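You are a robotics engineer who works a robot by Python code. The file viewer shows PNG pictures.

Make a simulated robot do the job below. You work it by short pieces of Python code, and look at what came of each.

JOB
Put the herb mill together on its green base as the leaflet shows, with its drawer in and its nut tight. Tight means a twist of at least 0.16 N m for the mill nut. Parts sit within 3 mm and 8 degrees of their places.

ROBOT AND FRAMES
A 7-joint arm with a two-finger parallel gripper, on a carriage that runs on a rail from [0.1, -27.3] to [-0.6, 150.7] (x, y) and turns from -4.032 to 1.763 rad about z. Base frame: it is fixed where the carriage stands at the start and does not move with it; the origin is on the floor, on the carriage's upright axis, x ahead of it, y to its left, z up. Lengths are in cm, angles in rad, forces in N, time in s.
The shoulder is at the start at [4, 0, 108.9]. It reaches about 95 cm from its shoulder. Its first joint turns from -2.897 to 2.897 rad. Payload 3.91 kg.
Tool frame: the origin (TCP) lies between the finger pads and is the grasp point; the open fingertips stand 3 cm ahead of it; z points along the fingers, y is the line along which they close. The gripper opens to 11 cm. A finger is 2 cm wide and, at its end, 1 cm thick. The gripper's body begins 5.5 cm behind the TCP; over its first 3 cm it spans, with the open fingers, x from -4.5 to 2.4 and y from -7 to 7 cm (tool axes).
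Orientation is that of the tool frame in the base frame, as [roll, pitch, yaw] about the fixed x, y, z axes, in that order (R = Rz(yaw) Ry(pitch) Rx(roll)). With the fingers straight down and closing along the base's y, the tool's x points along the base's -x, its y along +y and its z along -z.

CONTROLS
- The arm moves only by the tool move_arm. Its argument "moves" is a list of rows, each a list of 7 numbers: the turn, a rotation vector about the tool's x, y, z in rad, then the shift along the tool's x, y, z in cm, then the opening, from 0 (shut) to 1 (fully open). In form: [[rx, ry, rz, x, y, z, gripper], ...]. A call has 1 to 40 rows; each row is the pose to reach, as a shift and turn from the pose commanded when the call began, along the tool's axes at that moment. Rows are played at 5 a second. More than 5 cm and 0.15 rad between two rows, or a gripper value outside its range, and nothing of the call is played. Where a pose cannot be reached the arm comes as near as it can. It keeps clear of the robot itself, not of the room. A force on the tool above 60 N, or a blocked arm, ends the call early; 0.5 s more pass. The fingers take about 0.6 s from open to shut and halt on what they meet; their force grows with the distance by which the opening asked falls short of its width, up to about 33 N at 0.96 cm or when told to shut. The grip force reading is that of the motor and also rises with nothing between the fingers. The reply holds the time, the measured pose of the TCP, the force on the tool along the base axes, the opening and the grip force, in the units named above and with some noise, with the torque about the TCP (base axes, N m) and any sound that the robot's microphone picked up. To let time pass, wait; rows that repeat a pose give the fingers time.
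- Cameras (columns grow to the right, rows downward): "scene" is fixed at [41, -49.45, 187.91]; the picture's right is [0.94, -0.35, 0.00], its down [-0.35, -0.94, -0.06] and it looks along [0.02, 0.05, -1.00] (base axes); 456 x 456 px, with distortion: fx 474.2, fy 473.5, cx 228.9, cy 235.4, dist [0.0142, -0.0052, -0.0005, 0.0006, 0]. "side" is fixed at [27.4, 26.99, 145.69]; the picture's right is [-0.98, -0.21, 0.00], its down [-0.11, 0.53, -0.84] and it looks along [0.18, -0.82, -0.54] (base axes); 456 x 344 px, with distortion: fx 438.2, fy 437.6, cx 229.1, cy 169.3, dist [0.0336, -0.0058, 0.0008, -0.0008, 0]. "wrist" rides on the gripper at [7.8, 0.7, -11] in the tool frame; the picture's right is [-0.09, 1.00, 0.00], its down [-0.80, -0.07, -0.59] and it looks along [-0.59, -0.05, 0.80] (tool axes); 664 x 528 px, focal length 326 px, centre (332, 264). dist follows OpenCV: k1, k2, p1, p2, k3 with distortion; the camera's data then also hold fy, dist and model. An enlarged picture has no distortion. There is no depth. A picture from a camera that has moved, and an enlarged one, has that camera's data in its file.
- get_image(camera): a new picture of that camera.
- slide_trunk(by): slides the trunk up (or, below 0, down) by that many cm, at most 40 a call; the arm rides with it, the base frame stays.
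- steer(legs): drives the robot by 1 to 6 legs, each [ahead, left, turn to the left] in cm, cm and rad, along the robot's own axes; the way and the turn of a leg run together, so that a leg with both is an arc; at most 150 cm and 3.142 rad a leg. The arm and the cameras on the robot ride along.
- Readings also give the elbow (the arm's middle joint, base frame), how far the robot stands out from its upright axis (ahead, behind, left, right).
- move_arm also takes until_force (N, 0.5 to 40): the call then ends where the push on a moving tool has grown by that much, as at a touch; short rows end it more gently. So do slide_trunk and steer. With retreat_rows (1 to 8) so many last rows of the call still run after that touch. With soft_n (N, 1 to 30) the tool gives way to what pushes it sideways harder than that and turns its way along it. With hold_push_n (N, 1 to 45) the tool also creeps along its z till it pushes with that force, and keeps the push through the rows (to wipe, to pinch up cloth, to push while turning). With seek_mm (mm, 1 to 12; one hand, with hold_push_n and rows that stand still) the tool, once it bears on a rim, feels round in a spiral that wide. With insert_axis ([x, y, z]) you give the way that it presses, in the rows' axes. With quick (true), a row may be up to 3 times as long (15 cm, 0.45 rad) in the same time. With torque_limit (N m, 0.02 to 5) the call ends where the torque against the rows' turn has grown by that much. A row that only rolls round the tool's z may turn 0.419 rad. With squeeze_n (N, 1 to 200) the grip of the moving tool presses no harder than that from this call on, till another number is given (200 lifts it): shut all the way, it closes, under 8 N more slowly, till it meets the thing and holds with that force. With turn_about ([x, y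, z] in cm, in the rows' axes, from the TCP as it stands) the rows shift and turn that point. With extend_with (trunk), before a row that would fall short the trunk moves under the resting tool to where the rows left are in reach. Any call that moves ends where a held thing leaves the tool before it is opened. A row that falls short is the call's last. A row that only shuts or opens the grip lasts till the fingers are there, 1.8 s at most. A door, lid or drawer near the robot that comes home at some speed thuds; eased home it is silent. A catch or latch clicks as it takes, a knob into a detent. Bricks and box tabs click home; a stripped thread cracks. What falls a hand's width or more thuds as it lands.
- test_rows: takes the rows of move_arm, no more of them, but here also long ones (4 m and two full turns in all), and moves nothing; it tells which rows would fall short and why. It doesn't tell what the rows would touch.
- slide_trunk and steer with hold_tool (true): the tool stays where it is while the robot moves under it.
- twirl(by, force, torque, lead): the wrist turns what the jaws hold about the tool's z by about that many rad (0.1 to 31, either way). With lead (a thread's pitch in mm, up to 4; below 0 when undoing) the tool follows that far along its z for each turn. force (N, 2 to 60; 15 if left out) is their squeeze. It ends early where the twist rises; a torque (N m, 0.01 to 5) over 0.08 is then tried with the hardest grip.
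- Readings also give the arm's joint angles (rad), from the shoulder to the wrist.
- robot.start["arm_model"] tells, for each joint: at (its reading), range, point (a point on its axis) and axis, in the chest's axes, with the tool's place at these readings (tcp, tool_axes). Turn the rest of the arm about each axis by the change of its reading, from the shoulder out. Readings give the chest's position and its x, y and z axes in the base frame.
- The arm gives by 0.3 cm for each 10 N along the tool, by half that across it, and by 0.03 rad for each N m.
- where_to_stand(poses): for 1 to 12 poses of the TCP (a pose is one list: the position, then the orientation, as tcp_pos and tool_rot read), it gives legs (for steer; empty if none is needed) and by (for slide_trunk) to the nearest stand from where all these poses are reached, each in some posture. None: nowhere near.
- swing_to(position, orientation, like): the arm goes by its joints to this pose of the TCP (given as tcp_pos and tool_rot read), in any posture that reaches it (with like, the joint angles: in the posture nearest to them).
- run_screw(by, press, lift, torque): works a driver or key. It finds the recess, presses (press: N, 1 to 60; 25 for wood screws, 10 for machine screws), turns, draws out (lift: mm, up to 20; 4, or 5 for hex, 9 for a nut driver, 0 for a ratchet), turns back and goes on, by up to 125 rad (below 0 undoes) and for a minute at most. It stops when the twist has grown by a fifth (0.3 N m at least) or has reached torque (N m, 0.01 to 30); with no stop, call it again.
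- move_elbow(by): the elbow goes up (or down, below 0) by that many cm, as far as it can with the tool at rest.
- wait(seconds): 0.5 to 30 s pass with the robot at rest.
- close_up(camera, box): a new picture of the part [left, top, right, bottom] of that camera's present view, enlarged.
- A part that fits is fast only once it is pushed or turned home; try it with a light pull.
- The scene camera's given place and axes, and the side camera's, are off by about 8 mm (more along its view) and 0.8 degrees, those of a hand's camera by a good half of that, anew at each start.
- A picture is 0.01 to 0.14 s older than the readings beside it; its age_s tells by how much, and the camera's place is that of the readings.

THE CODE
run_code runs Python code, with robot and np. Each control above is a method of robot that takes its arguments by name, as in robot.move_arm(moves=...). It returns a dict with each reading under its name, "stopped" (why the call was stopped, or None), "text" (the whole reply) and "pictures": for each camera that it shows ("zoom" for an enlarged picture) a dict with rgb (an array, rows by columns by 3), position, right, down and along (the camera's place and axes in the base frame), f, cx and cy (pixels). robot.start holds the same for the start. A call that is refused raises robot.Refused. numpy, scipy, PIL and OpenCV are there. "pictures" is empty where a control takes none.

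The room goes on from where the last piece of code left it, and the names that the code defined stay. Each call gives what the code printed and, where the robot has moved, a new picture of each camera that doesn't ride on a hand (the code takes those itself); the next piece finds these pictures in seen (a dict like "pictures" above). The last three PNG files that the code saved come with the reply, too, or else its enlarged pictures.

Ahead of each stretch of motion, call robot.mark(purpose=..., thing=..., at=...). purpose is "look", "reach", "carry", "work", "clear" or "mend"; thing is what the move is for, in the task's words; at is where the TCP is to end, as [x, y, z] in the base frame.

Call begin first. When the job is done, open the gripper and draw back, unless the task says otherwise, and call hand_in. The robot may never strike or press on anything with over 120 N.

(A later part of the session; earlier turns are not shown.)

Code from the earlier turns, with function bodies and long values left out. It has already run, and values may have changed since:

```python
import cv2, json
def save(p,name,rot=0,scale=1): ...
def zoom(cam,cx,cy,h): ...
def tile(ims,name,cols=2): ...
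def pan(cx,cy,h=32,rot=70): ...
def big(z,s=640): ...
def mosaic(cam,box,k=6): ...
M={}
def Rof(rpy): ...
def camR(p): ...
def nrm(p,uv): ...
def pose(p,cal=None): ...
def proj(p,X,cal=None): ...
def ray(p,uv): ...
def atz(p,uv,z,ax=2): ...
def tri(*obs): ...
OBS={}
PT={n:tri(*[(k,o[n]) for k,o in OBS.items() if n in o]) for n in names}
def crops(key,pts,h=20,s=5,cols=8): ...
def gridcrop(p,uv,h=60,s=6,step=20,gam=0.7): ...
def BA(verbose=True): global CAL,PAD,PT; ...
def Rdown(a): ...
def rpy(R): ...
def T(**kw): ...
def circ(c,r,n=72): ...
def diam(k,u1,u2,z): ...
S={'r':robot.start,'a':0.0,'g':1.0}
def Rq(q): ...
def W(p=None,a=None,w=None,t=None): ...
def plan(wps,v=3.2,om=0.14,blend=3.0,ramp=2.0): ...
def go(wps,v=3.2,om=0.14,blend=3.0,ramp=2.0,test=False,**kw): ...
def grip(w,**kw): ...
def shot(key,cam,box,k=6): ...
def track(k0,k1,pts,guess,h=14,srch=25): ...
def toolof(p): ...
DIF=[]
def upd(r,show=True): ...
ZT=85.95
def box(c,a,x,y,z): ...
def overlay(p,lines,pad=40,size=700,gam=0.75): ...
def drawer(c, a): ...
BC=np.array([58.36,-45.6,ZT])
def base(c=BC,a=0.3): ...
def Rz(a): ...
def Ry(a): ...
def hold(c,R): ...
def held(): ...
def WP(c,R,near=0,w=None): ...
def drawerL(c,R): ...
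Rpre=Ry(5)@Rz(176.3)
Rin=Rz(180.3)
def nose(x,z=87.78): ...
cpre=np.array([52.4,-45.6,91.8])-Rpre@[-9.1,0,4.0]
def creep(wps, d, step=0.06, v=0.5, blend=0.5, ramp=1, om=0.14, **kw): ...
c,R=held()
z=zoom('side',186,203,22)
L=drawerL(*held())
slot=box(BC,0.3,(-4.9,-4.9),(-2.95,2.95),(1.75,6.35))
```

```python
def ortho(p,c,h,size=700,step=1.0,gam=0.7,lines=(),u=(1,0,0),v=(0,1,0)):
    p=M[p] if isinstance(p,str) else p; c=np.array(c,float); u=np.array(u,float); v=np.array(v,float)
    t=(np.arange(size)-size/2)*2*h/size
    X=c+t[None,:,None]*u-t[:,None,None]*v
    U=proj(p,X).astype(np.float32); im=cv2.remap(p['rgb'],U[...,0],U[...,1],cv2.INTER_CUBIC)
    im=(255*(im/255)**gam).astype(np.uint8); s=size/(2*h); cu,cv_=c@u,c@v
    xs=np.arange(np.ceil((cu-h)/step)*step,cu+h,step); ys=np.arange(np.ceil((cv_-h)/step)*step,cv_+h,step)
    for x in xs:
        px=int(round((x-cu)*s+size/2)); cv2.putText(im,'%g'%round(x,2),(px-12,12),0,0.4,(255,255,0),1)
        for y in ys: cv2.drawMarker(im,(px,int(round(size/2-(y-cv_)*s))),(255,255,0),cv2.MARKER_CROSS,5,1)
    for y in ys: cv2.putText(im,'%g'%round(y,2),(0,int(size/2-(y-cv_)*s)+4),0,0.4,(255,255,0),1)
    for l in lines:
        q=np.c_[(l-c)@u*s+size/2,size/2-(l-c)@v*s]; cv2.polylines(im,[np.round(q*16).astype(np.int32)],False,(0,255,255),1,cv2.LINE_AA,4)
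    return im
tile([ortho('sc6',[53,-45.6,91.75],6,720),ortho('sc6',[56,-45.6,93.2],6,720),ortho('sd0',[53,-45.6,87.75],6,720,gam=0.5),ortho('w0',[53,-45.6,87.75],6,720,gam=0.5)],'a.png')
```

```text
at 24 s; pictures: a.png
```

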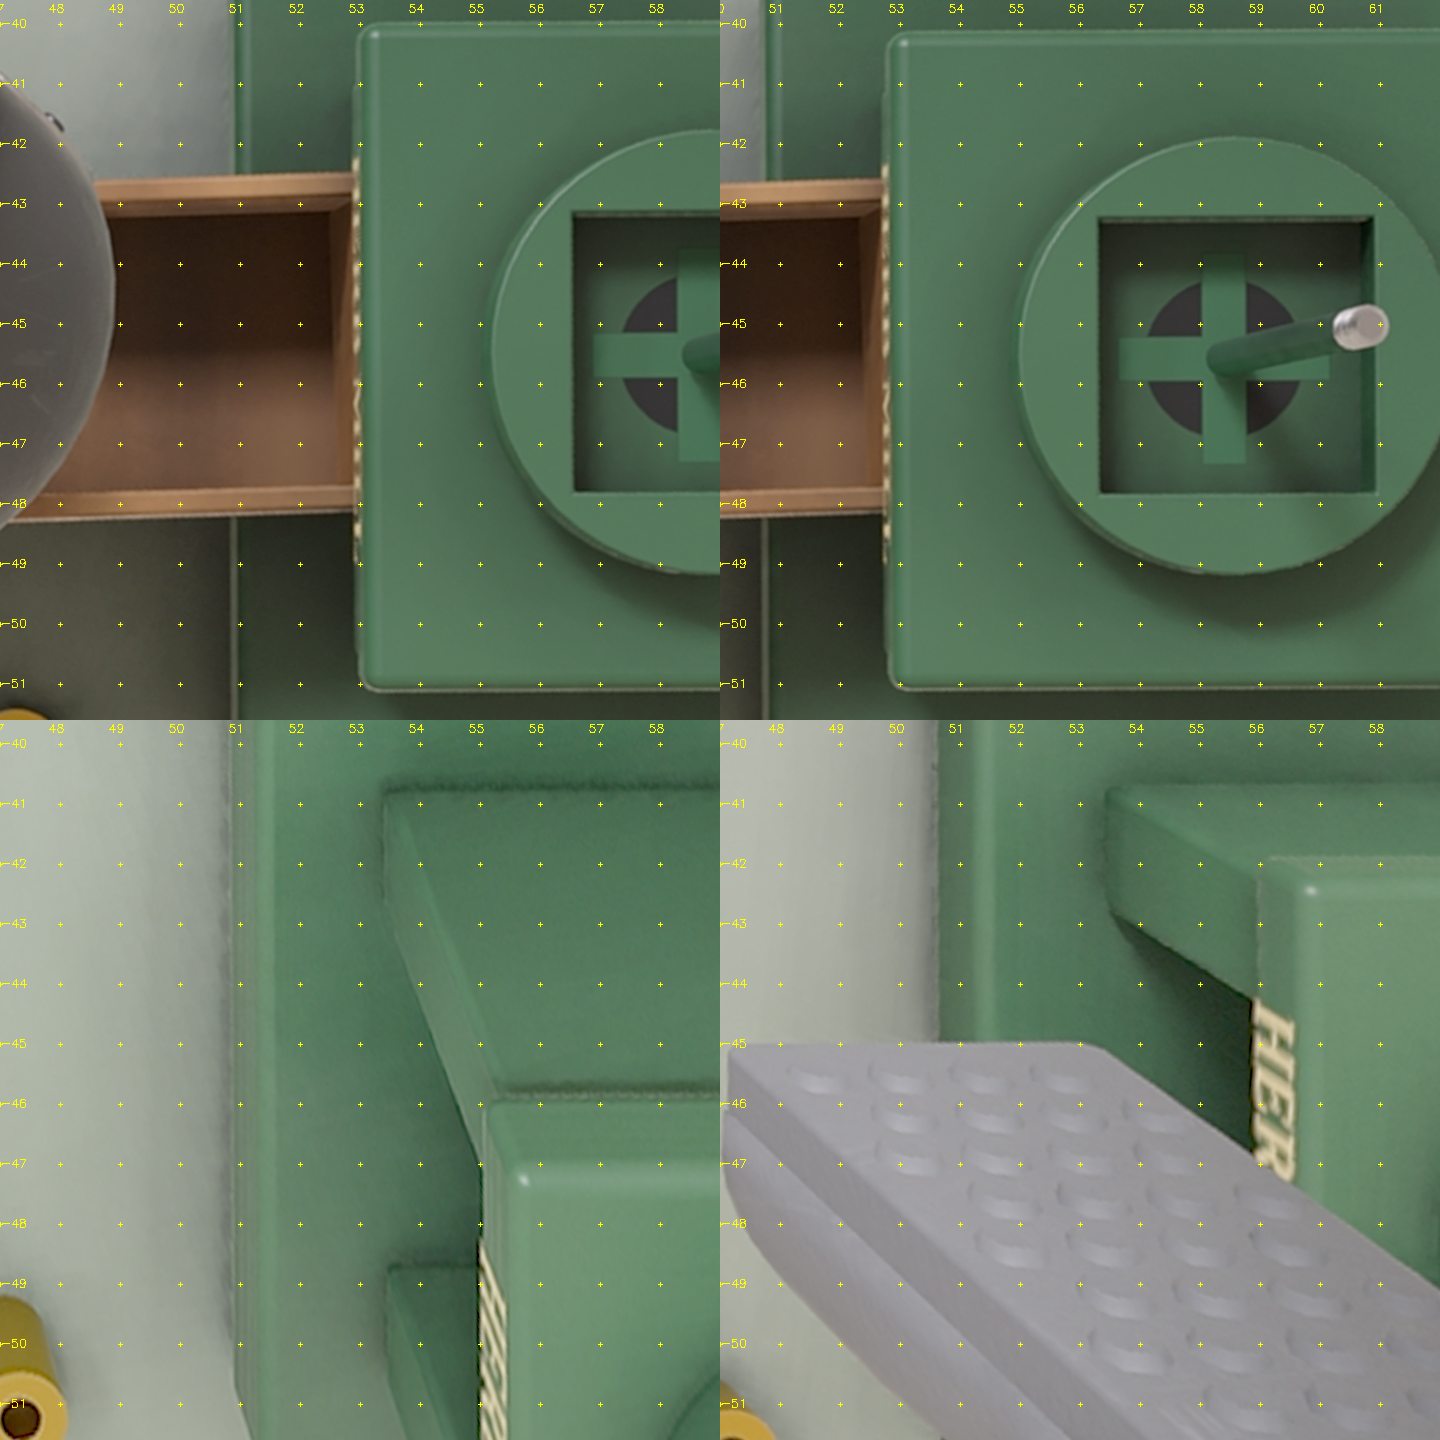

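```python
def drawerL(c,R):
    t=np.linspace(0,2*np.pi,37); o=np.zeros(3)
    L=box(o,0,(-0.7,0),(-3.3,3.3),(0,4.2))+box(o,0,(-9.1,-0.7),(-2.8,2.8),(0,4.0))+[np.c_[0*t+1.8,0.8*np.cos(t),2.2+0.8*np.sin(t)]]
    return [l@R.T+c for l in L]
hold([44.12,-45.56,87.97],Rz(181.75)@Ry(0))
Rin=Rz(180)
def nose(x,z): return np.array([x,-45.61,z])-Rin@[-9.1,0,0]
im=overlay('sd6',drawerL(*held()),30,800)
robot.mark(purpose='mend',thing='drawer',at=[42.7,-45.65,92.0])
go([WP(nose(53.2,87.97),Rin)],v=0.3,om=0.02,ramp=1)
c,R=held(); print('nose bottom',c+R@[-9.1,0,0],'front',c)
shot('sc7','scene',[235,165,340,262],6); shot('sd7','side',[150,160,250,245],6)
tile([im,overlay('sd7',drawerL(*held()),30,800),ortho('sc7',[52,-45.6,91.9],4,800,step=0.4)],'a.png')
```

```text
t 24.7 p [ 42.624 -45.582  92.159] yaw -1.74 tilt [-0.24  0.63] F [0.4, -0.6, -0.3] M [-0.01, 0.05, -0.05] w 1.61 gf 33.1 stop None
   ["joints allow a turn about the tool's z of: [4.363, -3.491]"]
nose bottom [ 53.154 -45.613  88.312] front [ 44.055 -45.589  88.168]
at 25 s; pictures: scene, side, a.png
```

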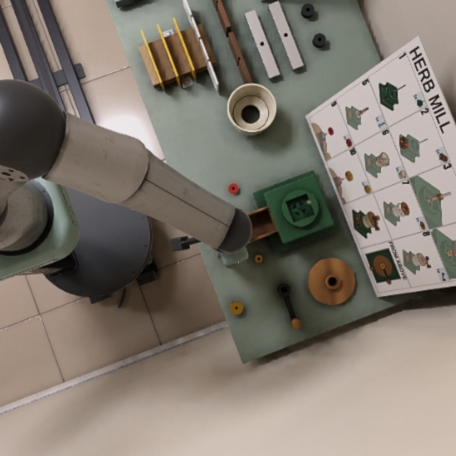

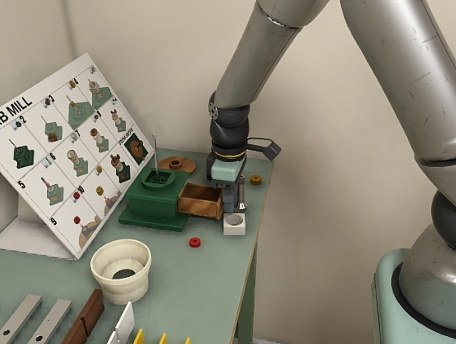

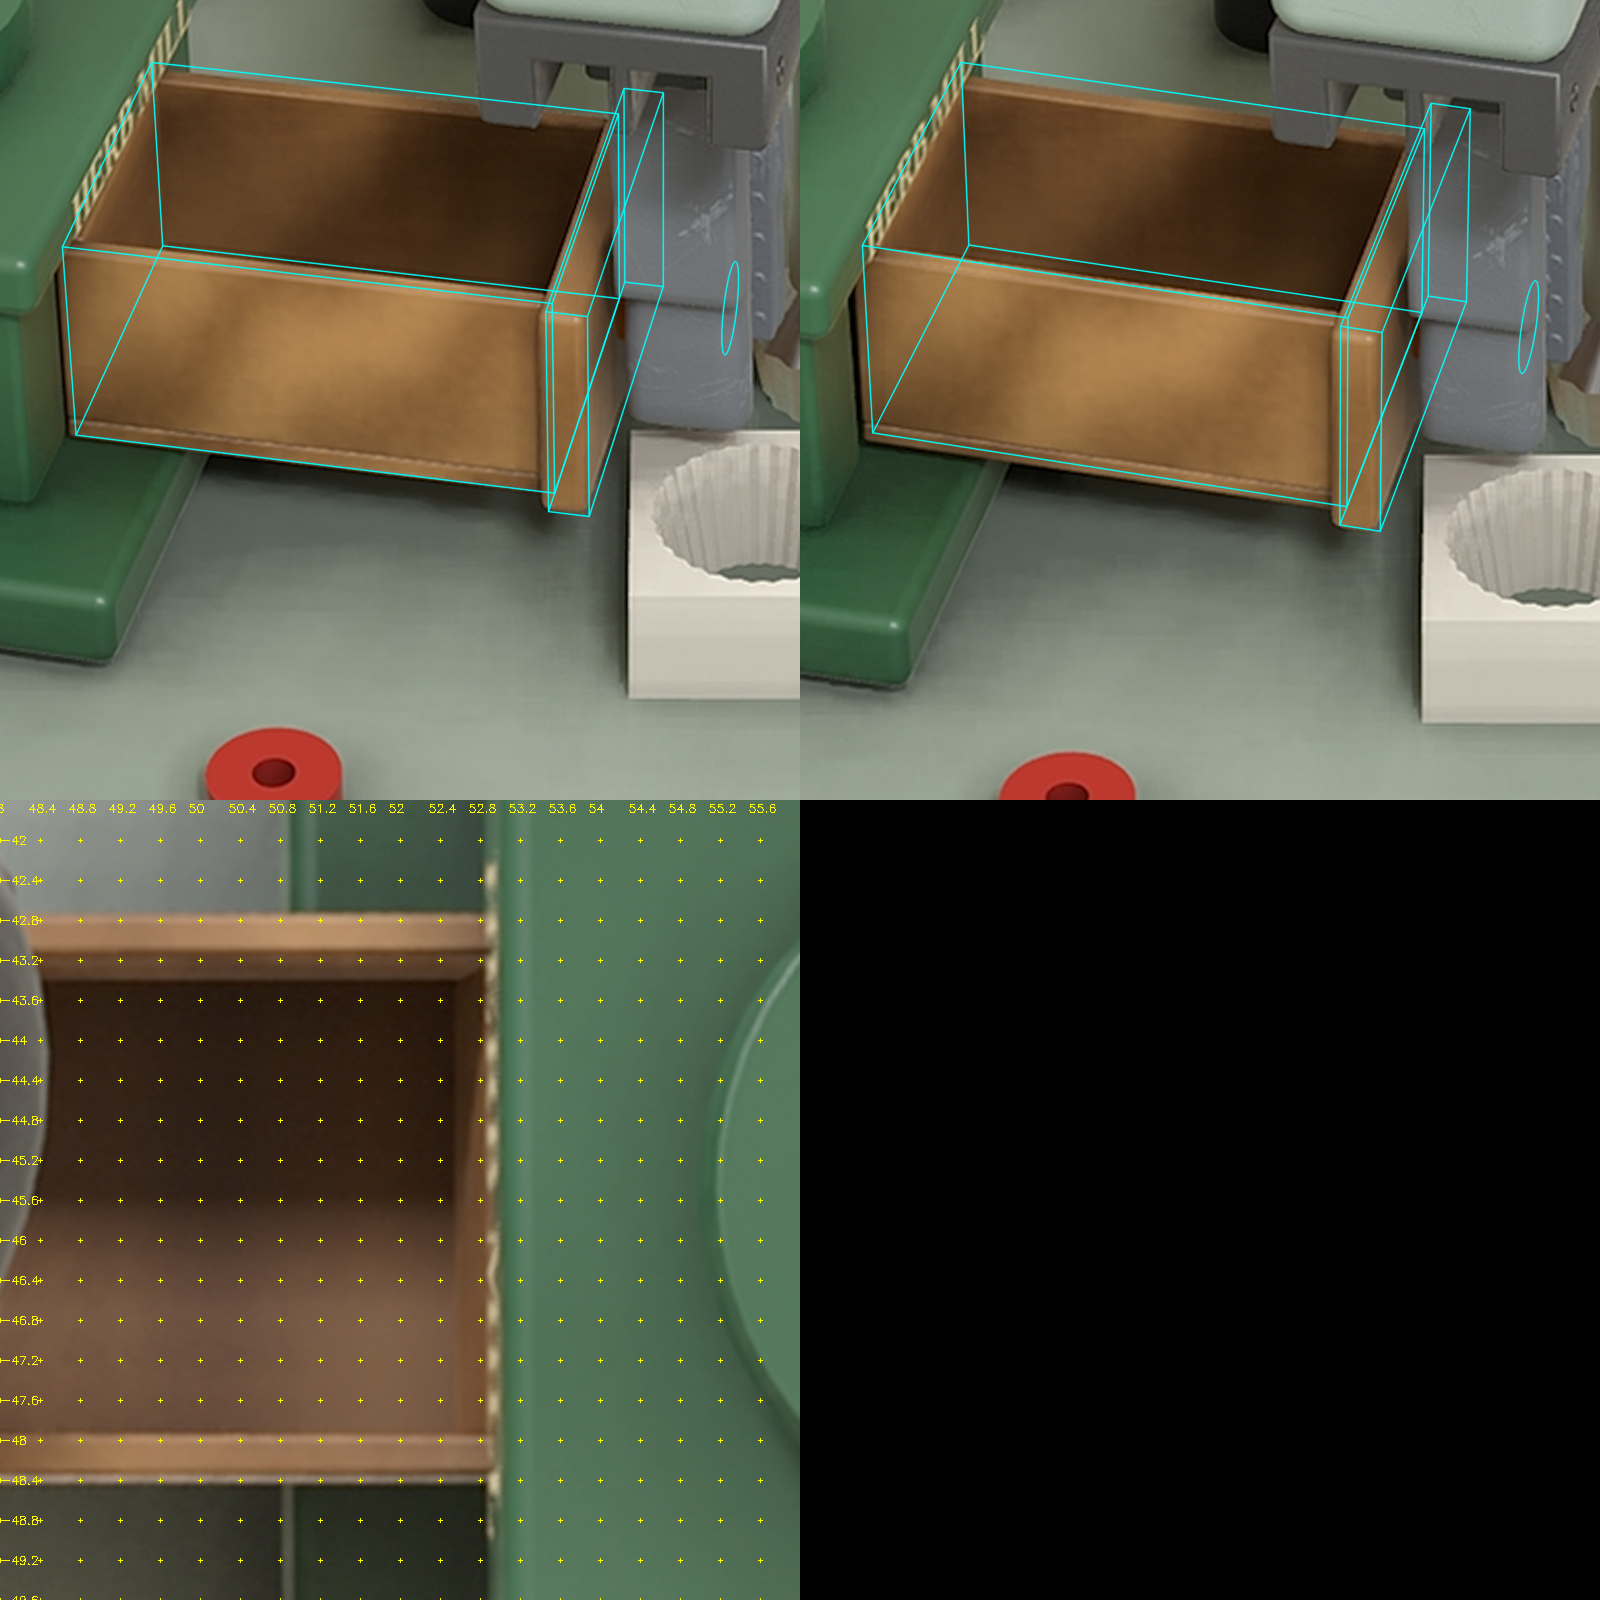

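```python
hold([44.13,-45.53,88.16],Rz(179.9))
robot.mark(purpose='work',thing='drawer',at=[51.3,-45.65,91.9])
rows,Q=plan([WP(nose(53.25,87.97),Rin)],0.15,0.14,0.1,1); last=np.array(rows[-1])
xs=np.cumsum([0.08,0.12,0.18,0.25,0.35]+[0.48]*13+[0.35,0.25,0.15,0.1]+[0.06]*9); print(len(rows)+len(xs),53.25+xs[-1])
for x in xs:
    q=last.copy(); q[3:6]+=S['R'].T@np.array([x,0,-0.1*x/8.6]); rows.append(q.tolist())
upd(robot.move_arm(moves=rows,until_force=4))
c,R=held(); print('nose bottom',c+R@[-9.1,0,0],'front',c)
shot('sd6','side',[110,125,250,245],6); shot('w6','wrist',[130,60,530,340],3)
L=drawerL(*held())
tile([overlay(k,L+[circ(BC+[0,0,8.6],3.6)],150,800) for k in('w6','sd6')],'a.png')
```

```text
34 61.86000000000001
t 29.4 p [ 49.151 -45.58   91.788] yaw -1.65 tilt [-0.18  0.7 ] F [0.7, 0.6, -1.0] M [0.03, 0.02, -0.01] w 1.61 gf 33.4 stop stopped in row 21: the force on the tool changed by as much as was asked; the commanded pose now lies on the row's line, as far along as the tool got
   ["joints allow a turn about the tool's z of: [4.189, -3.491]", "stopped in row 21: the force on the tool changed by as much as was asked; the commanded pose now lies on the row's line, as far along as the tool got"]
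nose bottom [ 59.752 -45.523  87.775] front [ 50.652 -45.521  87.787]
at 29 s; pictures: scene, side, a.png
```

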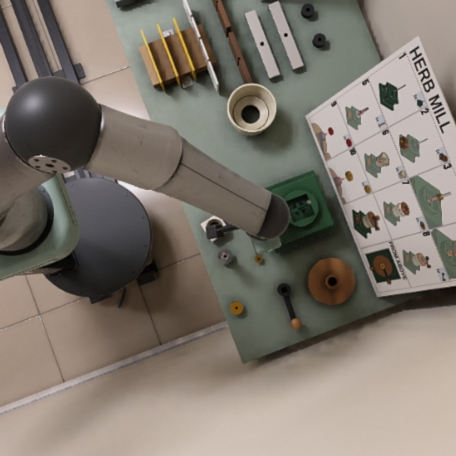

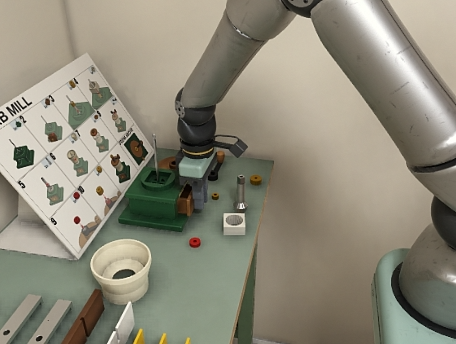

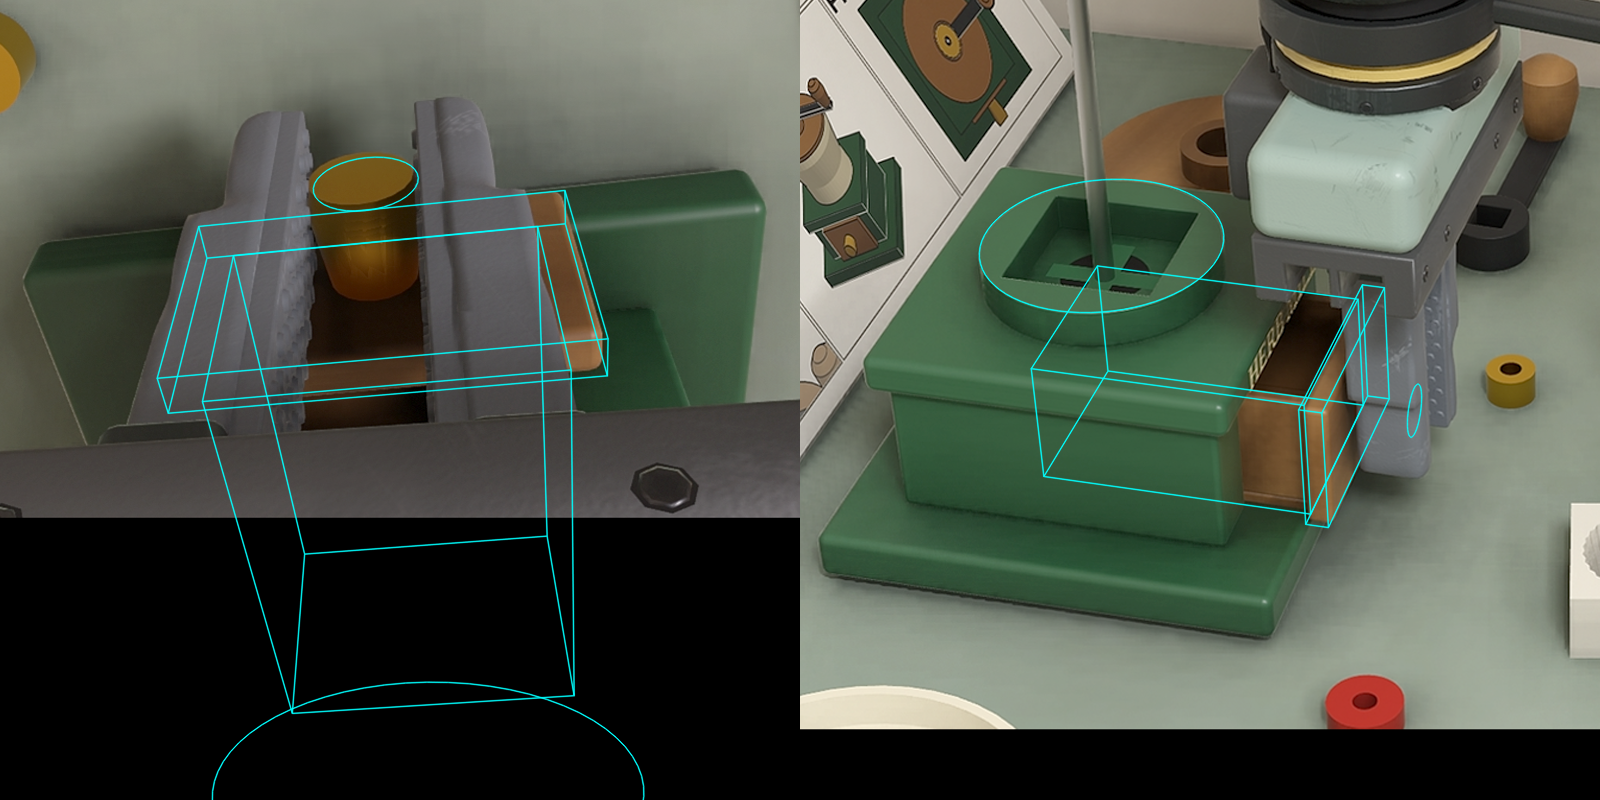

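```python
def rel(ds,g=None,**kw):
    g=S['g'] if g is None else g
    return upd(robot.move_arm(moves=[[0,0,0]+(S['R'].T@np.array(d,float)).tolist()+[g] for d in ds],**kw))
xs=np.cumsum([0,0,0.1,0.2,0.35,0.4,0.35,0.25,0.15,0.1]+[0.06]*7)
rel([[x,-0.05,0.15] for x in xs],until_force=4)
c,R=held(); print('nose bottom',c+R@[-9.1,0,0],'front',c)
shot('sd6','side',[110,125,250,245],6); shot('w6','wrist',[130,60,530,340],3)
L=drawerL(*held())
tile([overlay(k,L+[circ(BC+[0,0,8.6],3.6)],150,800) for k in('w6','sd6')],'a.png')
```

```text
t 33.2 p [ 51.196 -45.797  91.942] yaw -1.70 tilt [-0.18  0.83] F [-0.2, 0.6, -0.2] M [-0.03, 0.04, 0.0] w 1.61 gf 32.7 stop stopped in row 17: the force on the tool changed by as much as was asked; the commanded pose now lies on the row's line, as far along as the tool got
   ["joints allow a turn about the tool's z of: [4.189, -3.491]", "stopped in row 17: the force on the tool changed by as much as was asked; the commanded pose now lies on the row's line, as far along as the tool got"]
nose bottom [ 61.788 -45.75   87.906] front [ 52.688 -45.74   87.937]
at 33 s; pictures: scene, side, a.png
```

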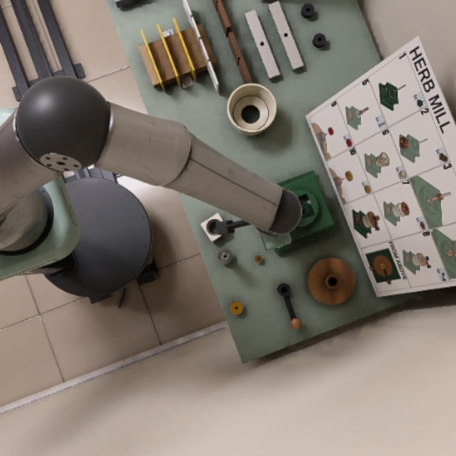

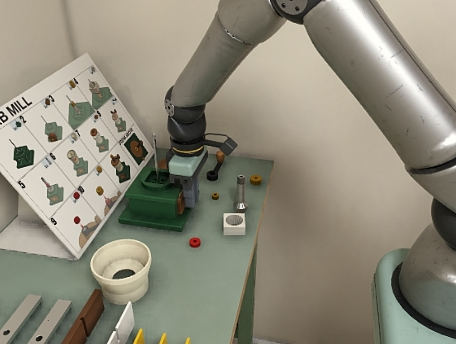

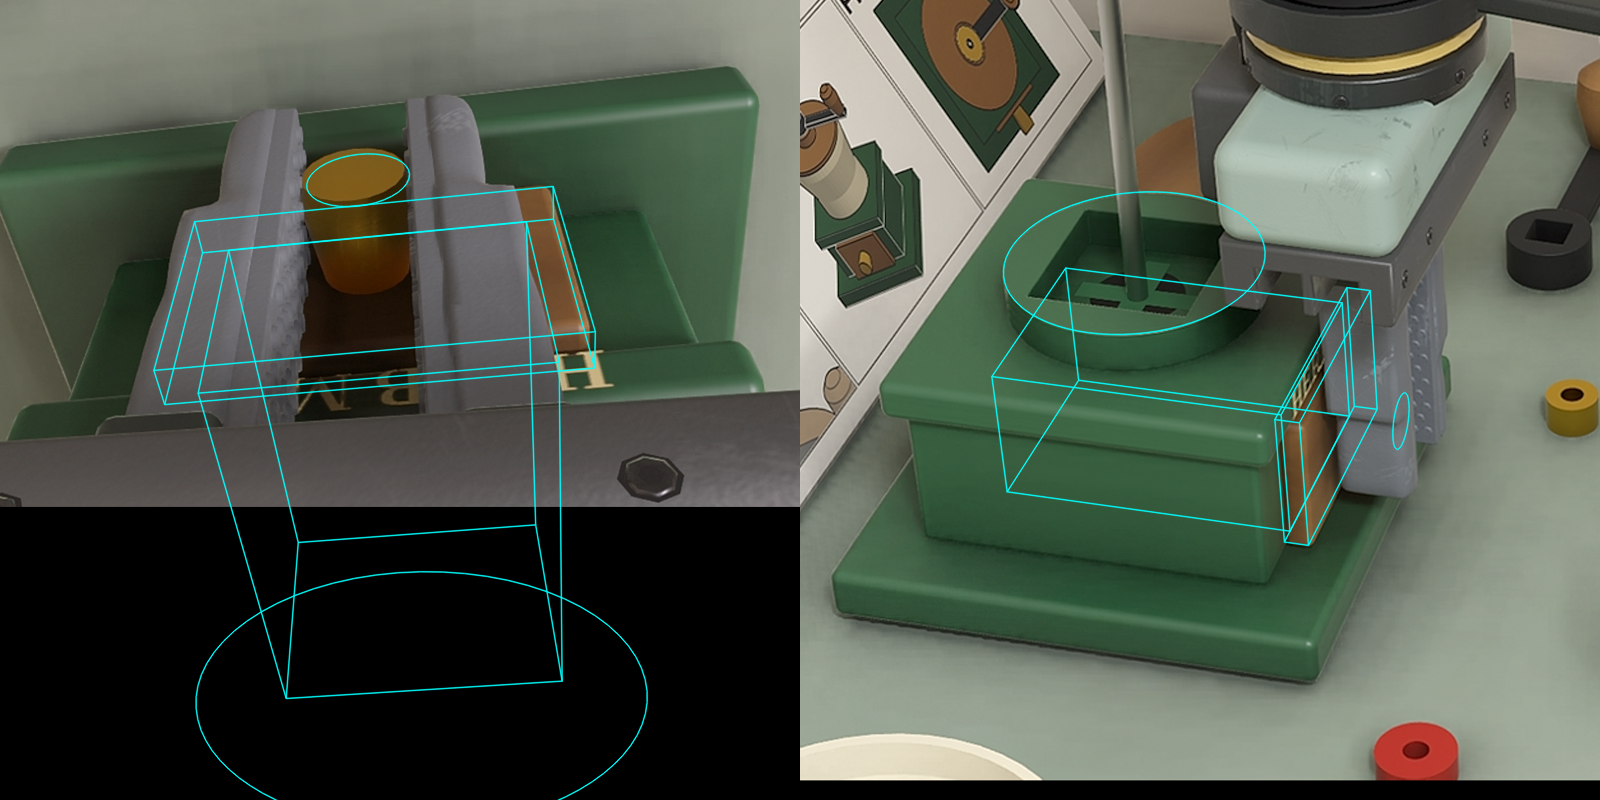

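```python
def pbox(c,a,x,y,z,s=0.4):
    g=np.stack(np.meshgrid(*[np.linspace(l,h,max(2,int((h-l)/s)+1)) for l,h in(x,y,z)],indexing='ij'),-1)
    m=np.zeros(g.shape[:3],bool); m[[0,-1]]=1; m[:,[0,-1]]=1; m[:,:,-1]=1
    return g[m]@Rz(a).T+np.r_[c[:2],0]
def pcyl(c,r,z,s=0.4):
    P=[circ([c[0],c[1],zz],r,max(12,int(6.3*r/s))) for zz in np.linspace(z[0],z[1],max(2,int((z[1]-z[0])/s)+1))]
    return np.vstack(P+[circ([c[0],c[1],z[1]],rr,24) for rr in np.arange(0,r,s)])
OB=dict(foot=pbox(BC,0,(-7,7),(-7,7),(86,87.75)),body=pbox(BC,0,(-5.6,5.5),(-5.5,5.5),(87.7,93.4)),knob=pbox(BC,0,(-7.5,-5.6),(-.85,.85),(89.1,90.8)),rod=pcyl(BC,0.3,(93.4,105)),
 spindle=np.vstack([pcyl(PT['spindle'],0.9,(88,94.85)),pcyl(PT['spindle'],1.65,(86,88))]),burr=pbox([41.18,-42.78],12.4,(-2.2,2.2),(-2.2,2.2),(86,88.15)),
 nut=pcyl(PT['nut'],1.4,(86,87.6)),washer=pcyl(PT['washer'],1.1,(86,86.8)),lid=np.vstack([pcyl(PT['lid'],5,(86,86.9)),pcyl(PT['lid'],1.6,(86,87.9))]),crank=np.vstack([pcyl(PT['crank'],1.4,(86,87.4)),pcyl([49.95,-67.6],1.2,(86,89.6))]),
 hopper=pcyl([56.6,-22.7],5,(86,92.6)),slats=np.vstack([pbox([0,0],0,(58.2,59.2),(-17.44,-5),(86,90.65)),pbox([0,0],0,(51.9,52.3),(-15.4,-3),(86,91.65)),pbox([0,0],0,(39,48.5),(-11,0),(86,91.6))]),
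 leaflet=np.array([[67.7+(z-86.7)*0.627,y,z] for z in np.arange(86.5,112,0.7) for y in np.arange(-69,-26,0.7)]),wall=np.array([[x,-72.5,z] for z in np.arange(86,135,1.) for x in np.arange(25,80,1.)]))
def hboxes(w):
    h=w/2
    B=[((-2.4,2.4),(-7,7),(-10.5,-5.5)),((-4.5,-2.4),(-2.2,2.2),(-10.5,-5.5)),((-3.8,3.8),(-3.8,3.8),(-15,-10.5)),((-5,5),(-5,5),(-25,-15)),((6.3,11.3),(-1.5,2.9),(-15,-10))]
    for s in(1,-1): B+=[((-1,1),sorted((s*h,s*(h+1.1))),(0.7,3)),((-1.1,1.1),sorted((s*h,s*(h+1.7))),(-4,0.7)),((-1.4,1.4),sorted((s*h,s*(h+2))),(-5.5,-4))]
    return np.array(B,float)
def clear(wps,skip=(),**kw):
    rows,Q=plan(wps,**kw); best={}
    for i,q in enumerate(Q):
        B=hboxes(q[6]*11); R=Rq(q)
        for n,P in OB.items():
            if n in skip: continue
            Y=(P-q[:3])@R; d=np.linalg.norm(np.maximum(0,np.maximum(B[None,:,:,0]-Y[:,None],Y[:,None]-B[None,:,:,1])),axis=2)
            if d.min()<best.get(n,(3,))[0]: best[n]=(round(float(d.min()),2),i,int(d.min(0).argmin()))
    print(len(rows),'rows; gaps',best,robot.test_rows(moves=rows)['text'])
    return min([b[0] for b in best.values()]+[3])
def leanpose(yaw,th):
    t=Rz(yaw)@np.array([0,th,0]); R=Rq(np.r_[0,0,0,np.radians(yaw),np.radians(t[:2])]); return t[:2],R
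tS,RS=leanpose(-90,23)
gS=np.r_[PT['spacer'][:2],ZT]-RS@[-0.541,0,3.325]; print(gS,tS)
robot.mark(purpose='clear',thing='drawer',at=[48.8,-46.5,95.5])
grip(3.2)
wps=[W([48.6,-46.3,95.5],-12),W(gS+[0,0,3.0],-90,3.2,tS)]
if clear(wps,skip=('knob','body'))>0.9:
    clear(wps)
    robot.mark(purpose='reach',thing='brass spacer',at=gS.tolist())
    go(wps)
    shot('w8','wrist',[0,0,664,340],3); save(M['w8'],'a.png')
    print({n:proj(M['w8'],PT[n]).round(1) for n in ['spindle','spacer','washer','A','B','C','D','nut','crank','lid']})
```

```text
[ 47.598 -53.109  89.222] [23.  0.]
t 33.8 p [ 51.204 -45.808  91.941] yaw -1.70 tilt [-0.19  0.84] F [-0.7, 0.0, 0.0] M [0.02, -0.01, 0.0] w 3.21 gf 0.1 stop None
   ['mean force: [-0.04, -0.11, -0.06]', "joints allow a turn about the tool's z of: [4.189, -3.491]"]
14 rows; gaps {'foot': (1.71, 13, 5), 'rod': (2.65, 0, 1), 'spindle': (2.88, 9, 9)} every row is in reach
14 rows; gaps {'foot': (1.71, 13, 5), 'body': (0.71, 0, 6), 'knob': (0.37, 1, 5), 'rod': (2.65, 0, 1), 'spindle': (2.88, 9, 9)} every row is in reach
t 37.1 p [ 47.585 -53.145  92.197] yaw -89.92 tilt [23.23 -0.2 ] F [0.2, -0.5, -0.5] M [-0.03, 0.0, -0.01] w 3.21 gf 0.0 stop None
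   ["joints allow a turn about the tool's z of: [2.793, -4.712]"]
{'spindle': array([376.6, 541.9]), 'spacer': array([991.9, 681.8]), 'washer': array([ 926.9, -313.1]), 'A': array([381. ,  47.6]), 'B': array([629.7, -49.4]), 'C': array([726.2, 240.9]), 'D': array([487.9, 325.4]), 'nut': array([ 639.2, 1095.1]), 'crank': array([1152.6, 1058. ]), 'lid': array([1663.3, 1127.8])}
at 37 s; pictures: scene, side, a.png
```

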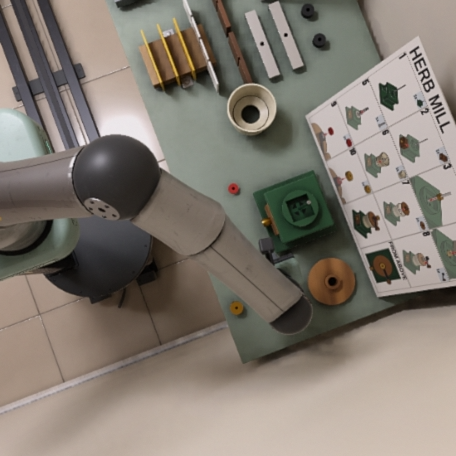

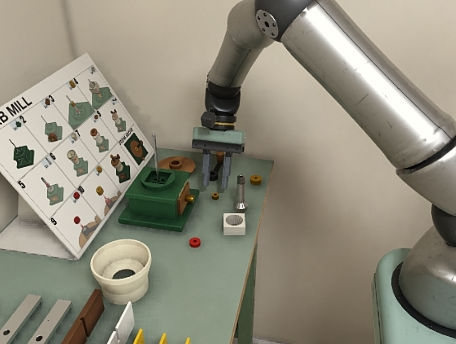

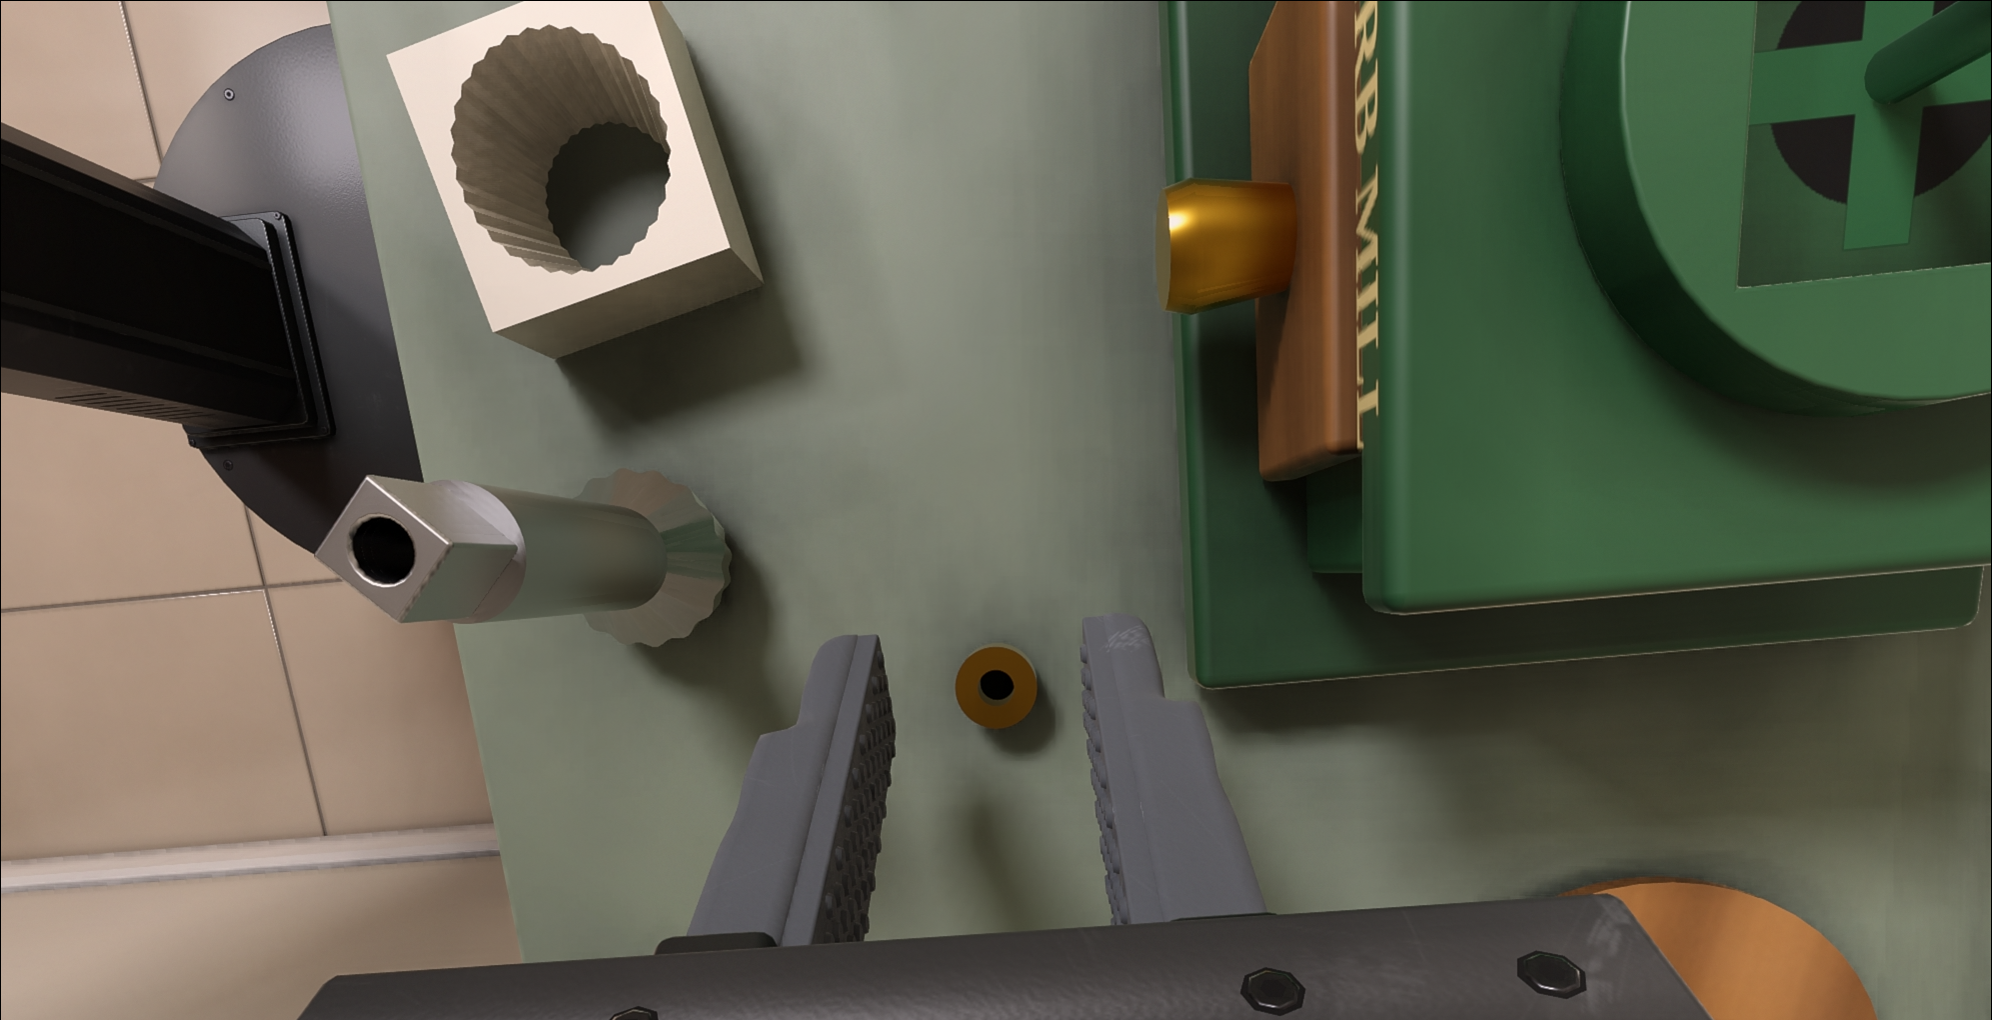

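```python
OBS['w8']=dict(spindle=(383.5,549),spacer=(996,687),A=(386.5,55.5),C=(730,248),D=(492.5,332),P4=(1737,288))
OBS['w4']=dict(spindle=(741,648),spacer=(771,765.7),washer=(1333.3,693),A=(1135.5,375),B=(1189,555.5),C=(1021,617.7),D=(953.3,449),nut=(368,540.5),crank=(540,883))
BA()
tile(crops('w8',OBS['w8'])+crops('w4',OBS['w4']),'a.png',8)
print(np.array(DIF))
```

```text
rms 0.6580751526794223 pad [0.988 3.144 0.067]
scene [ 0.097  0.175 -0.217] [-0.578  0.43   0.261]
side [ 0.198  0.01  -0.396] [ 0.195 -0.068 -0.344]
wrist [ 0.134  0.012 -0.462] [ 0.676  0.07  -0.029]
A [ 38.556 -41.129  87.935] [0.011 0.011 0.052]
A0 [ 38.55  -41.121  85.747] [0.014 0.016 0.057]
B [ 42.852 -40.174  87.934] [0.012 0.012 0.055]
B0 [ 42.855 -40.173  85.751] [0.014 0.016 0.058]
C [ 43.805 -44.484  87.936] [0.011 0.013 0.053]
D [ 39.498 -45.427  87.934] [0.012 0.012 0.054]
P1 [ 56.106 -43.367  94.311] [0.022 0.024 0.063]
P2 [ 60.639 -43.33   94.312] [0.024 0.026 0.064]
P3 [ 60.68  -47.859  94.306] [0.026 0.031 0.065]
P4 [ 56.145 -47.885  94.317] [0.02  0.017 0.063]
bs1 [ 59.194 -17.414  90.445] [0.019 0.018 0.06 ]
bs2 [ 58.237 -17.415  90.446] [0.018 0.017 0.06 ]
bs3 [ 58.245 -17.41   85.754] [0.018 0.016 0.059]
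crank [ 50.327 -60.344  87.136] [0.027 0.033 0.074]
lid [ 60.469 -62.277  87.609] [0.036 0.041 0.089]
nut [ 39.499 -60.398  87.324] [0.02  0.034 0.07 ]
pin [ 46.666 -10.793  86.305] [0.024 0.028 0.074]
rod [ 58.366 -45.598 104.8  ] [0.031 0.039 0.07 ]
spacer [ 47.627 -52.354  86.703] [0.017 0.02  0.065]
spindle [ 41.12  -49.375  94.627] [0.014 0.013 0.055]
tc [ 36.547 -72.149  85.644] [0.027 0.046 0.072]
washer [ 47.849 -36.237  86.542] [0.014 0.013 0.06 ]
ws1 [ 52.281 -15.361  91.454] [0.02  0.017 0.057]
ws2 [ 51.914 -15.369  91.452] [0.02  0.017 0.057]
ys [ 44.679 -11.005  91.421] [0.026 0.028 0.065]
[('w1', 'tc', array([-3.2, -0.1]))]
[[ 0.087 -0.051  0.015 -0.004  0.002  0.001]
 [ 0.101 -0.099 -0.067 -0.001  0.001  0.002]
 [ 0.096 -0.098 -0.06  -0.001  0.001  0.002]
 [-0.029  0.066 -0.014 -0.    -0.001 -0.002]
 [-0.049  0.015  0.092 -0.002 -0.    -0.   ]
 [-0.091  0.16   0.131 -0.001 -0.002  0.001]
 [-0.093  0.166  0.117 -0.002  0.002  0.002]
 [-0.013 -0.069  0.158 -0.001  0.001  0.004]
 [ 0.101  0.235  0.142 -0.001 -0.001  0.003]
 [ 0.109  0.235  0.141 -0.001 -0.001  0.003]
 [ 0.191  0.006 -0.052  0.002  0.001  0.001]]
at 37 s; pictures: a.png
```

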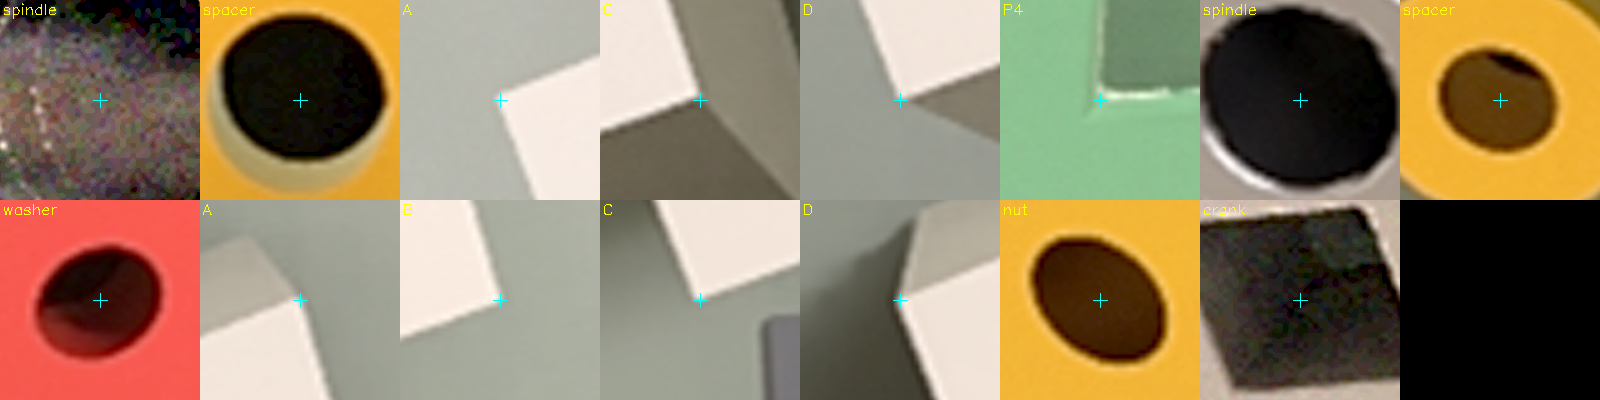

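```python
ZT=85.74; BC=np.array([58.39,-45.61,ZT])
for n in OB: OB[n]=OB[n]+[0,0,-0.2]
gS=np.r_[PT['spacer'][:2],ZT]-RS@[-0.53,0,3.47]; print(gS)
robot.mark(purpose='reach',thing='brass spacer',at=gS.tolist())
go([W(gS,-90,2.6,tS)],v=1.2)
if np.linalg.norm(S['p']-gS)<0.15: grip(0)
def cylL(c,R,r,z,rh=None):
    o=np.zeros(3); L=[circ([0,0,zz],r) for zz in z]+([circ([0,0,z[-1]],rh)] if rh else [])
    return [l@R.T+c for l in L]
shot('w9','wrist',[270,190,392,300],6); shot('sd9','side',[178,165,254,222],6)
L=cylL(np.r_[PT['spacer'][:2],ZT],np.eye(3),0.8,(0,1),0.34)
tile([overlay('w9',L,150,700),overlay('sd9',L,50,700)],'a.png')
```

```text
[ 47.627 -53.222  89.141]
t 38.5 p [ 47.571 -53.226  89.146] yaw -89.89 tilt [22.93  0.11] F [-0.5, 1.1, 2.7] M [0.06, -0.05, 0.02] w 2.6 gf 0.1 stop None
   ["joints allow a turn about the tool's z of: [2.793, -4.712]"]
t 39.1 p [ 47.567 -53.234  89.145] yaw -89.89 tilt [22.94  0.08] F [0.2, -0.4, -0.7] M [0.03, 0.02, 0.02] w 1.43 gf 32.7 stop None
   ['mean force: [0.4, 0.44, 0.78]', "joints allow a turn about the tool's z of: [2.793, -4.712]"]
at 39 s; pictures: scene, side, a.png
```

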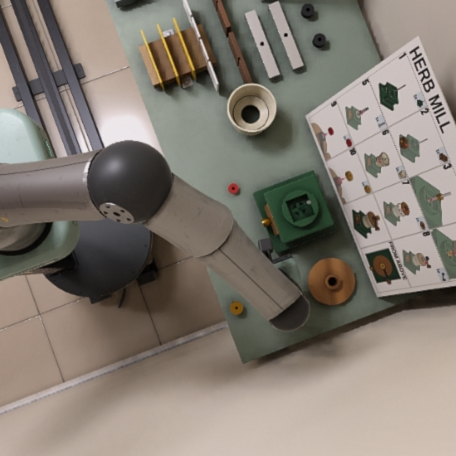

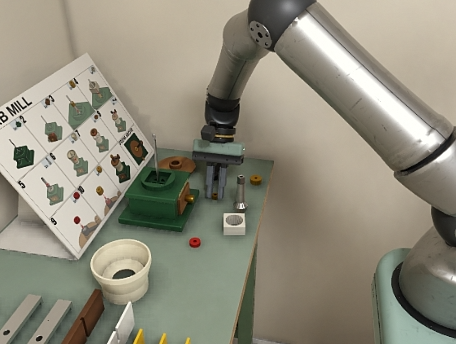

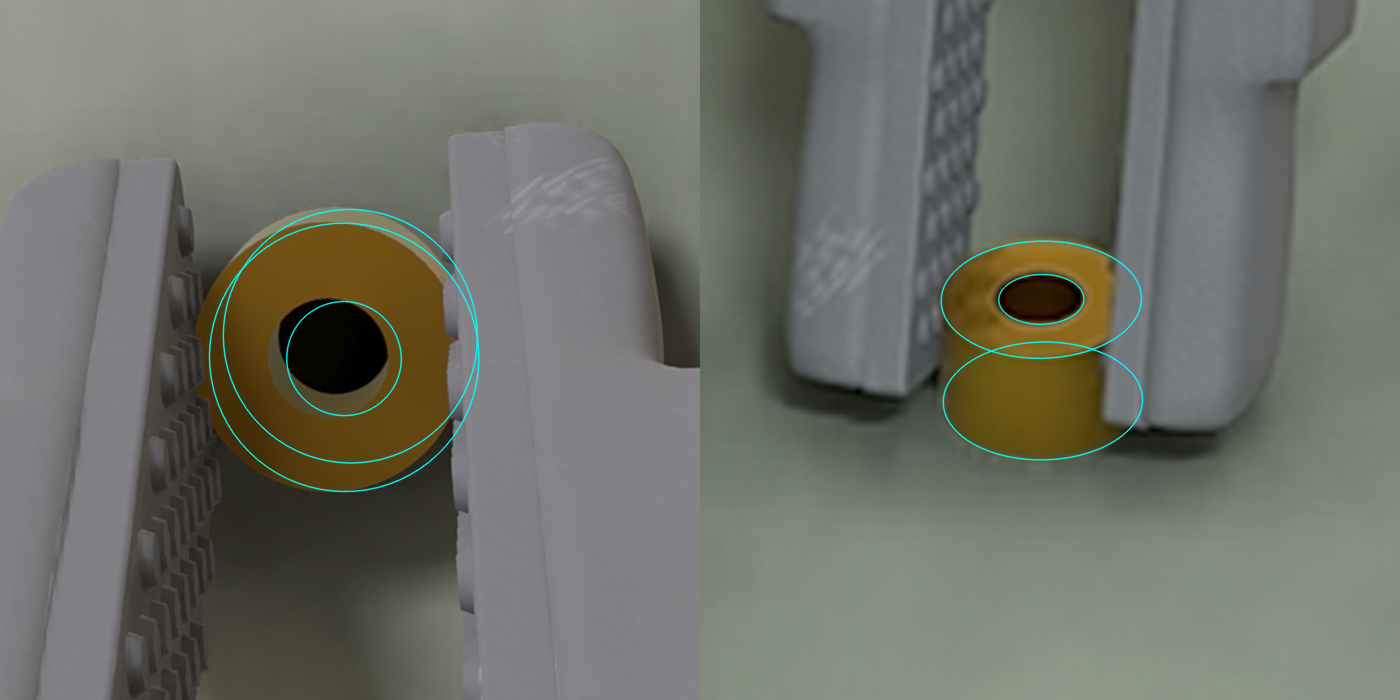

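```python
hold([47.54,-52.345,ZT],np.eye(3))
ROD=np.array([58.38,-45.6,104.8])
w1=WP([49.5,-51,101],np.eye(3),-90); w2=WP([56,-46.8,107.3],np.eye(3),-90); w3=WP(ROD+[0,0,0.8],np.eye(3),-90)
wps=[w1,w2,w3]
robot.mark(purpose='carry',thing='brass spacer',at=WP([58.38,-45.6,93.2],np.eye(3),-90)['p'].tolist())
if clear(wps)>0.5:
    go(wps)
    print(held()[0])
    shot('w10','wrist',[270,190,392,300],6); shot('sd10','side',[118,95,194,152],6)
    L=cylL(*held(),0.8,(0,1),0.34)+cylL(ROD,np.eye(3),0.3,(-1.2,-0.2))
    tile([overlay('w10',L,150,700),overlay('sd10',L,50,700)],'a.png')
```

```text
11 rows; gaps {'foot': (2.6, 0, 5), 'rod': (1.11, 10, 8)} every row is in reach
t 41.8 p [ 58.463 -46.342 108.907] yaw -89.93 tilt [22.9   0.12] F [-0.5, 0.0, -0.7] M [0.01, 0.0, -0.02] w 1.43 gf 33.5 stop None
   ["joints allow a turn about the tool's z of: [2.443, -4.887]"]
[ 58.433 -45.455 105.502]
at 42 s; pictures: scene, side, a.png
```

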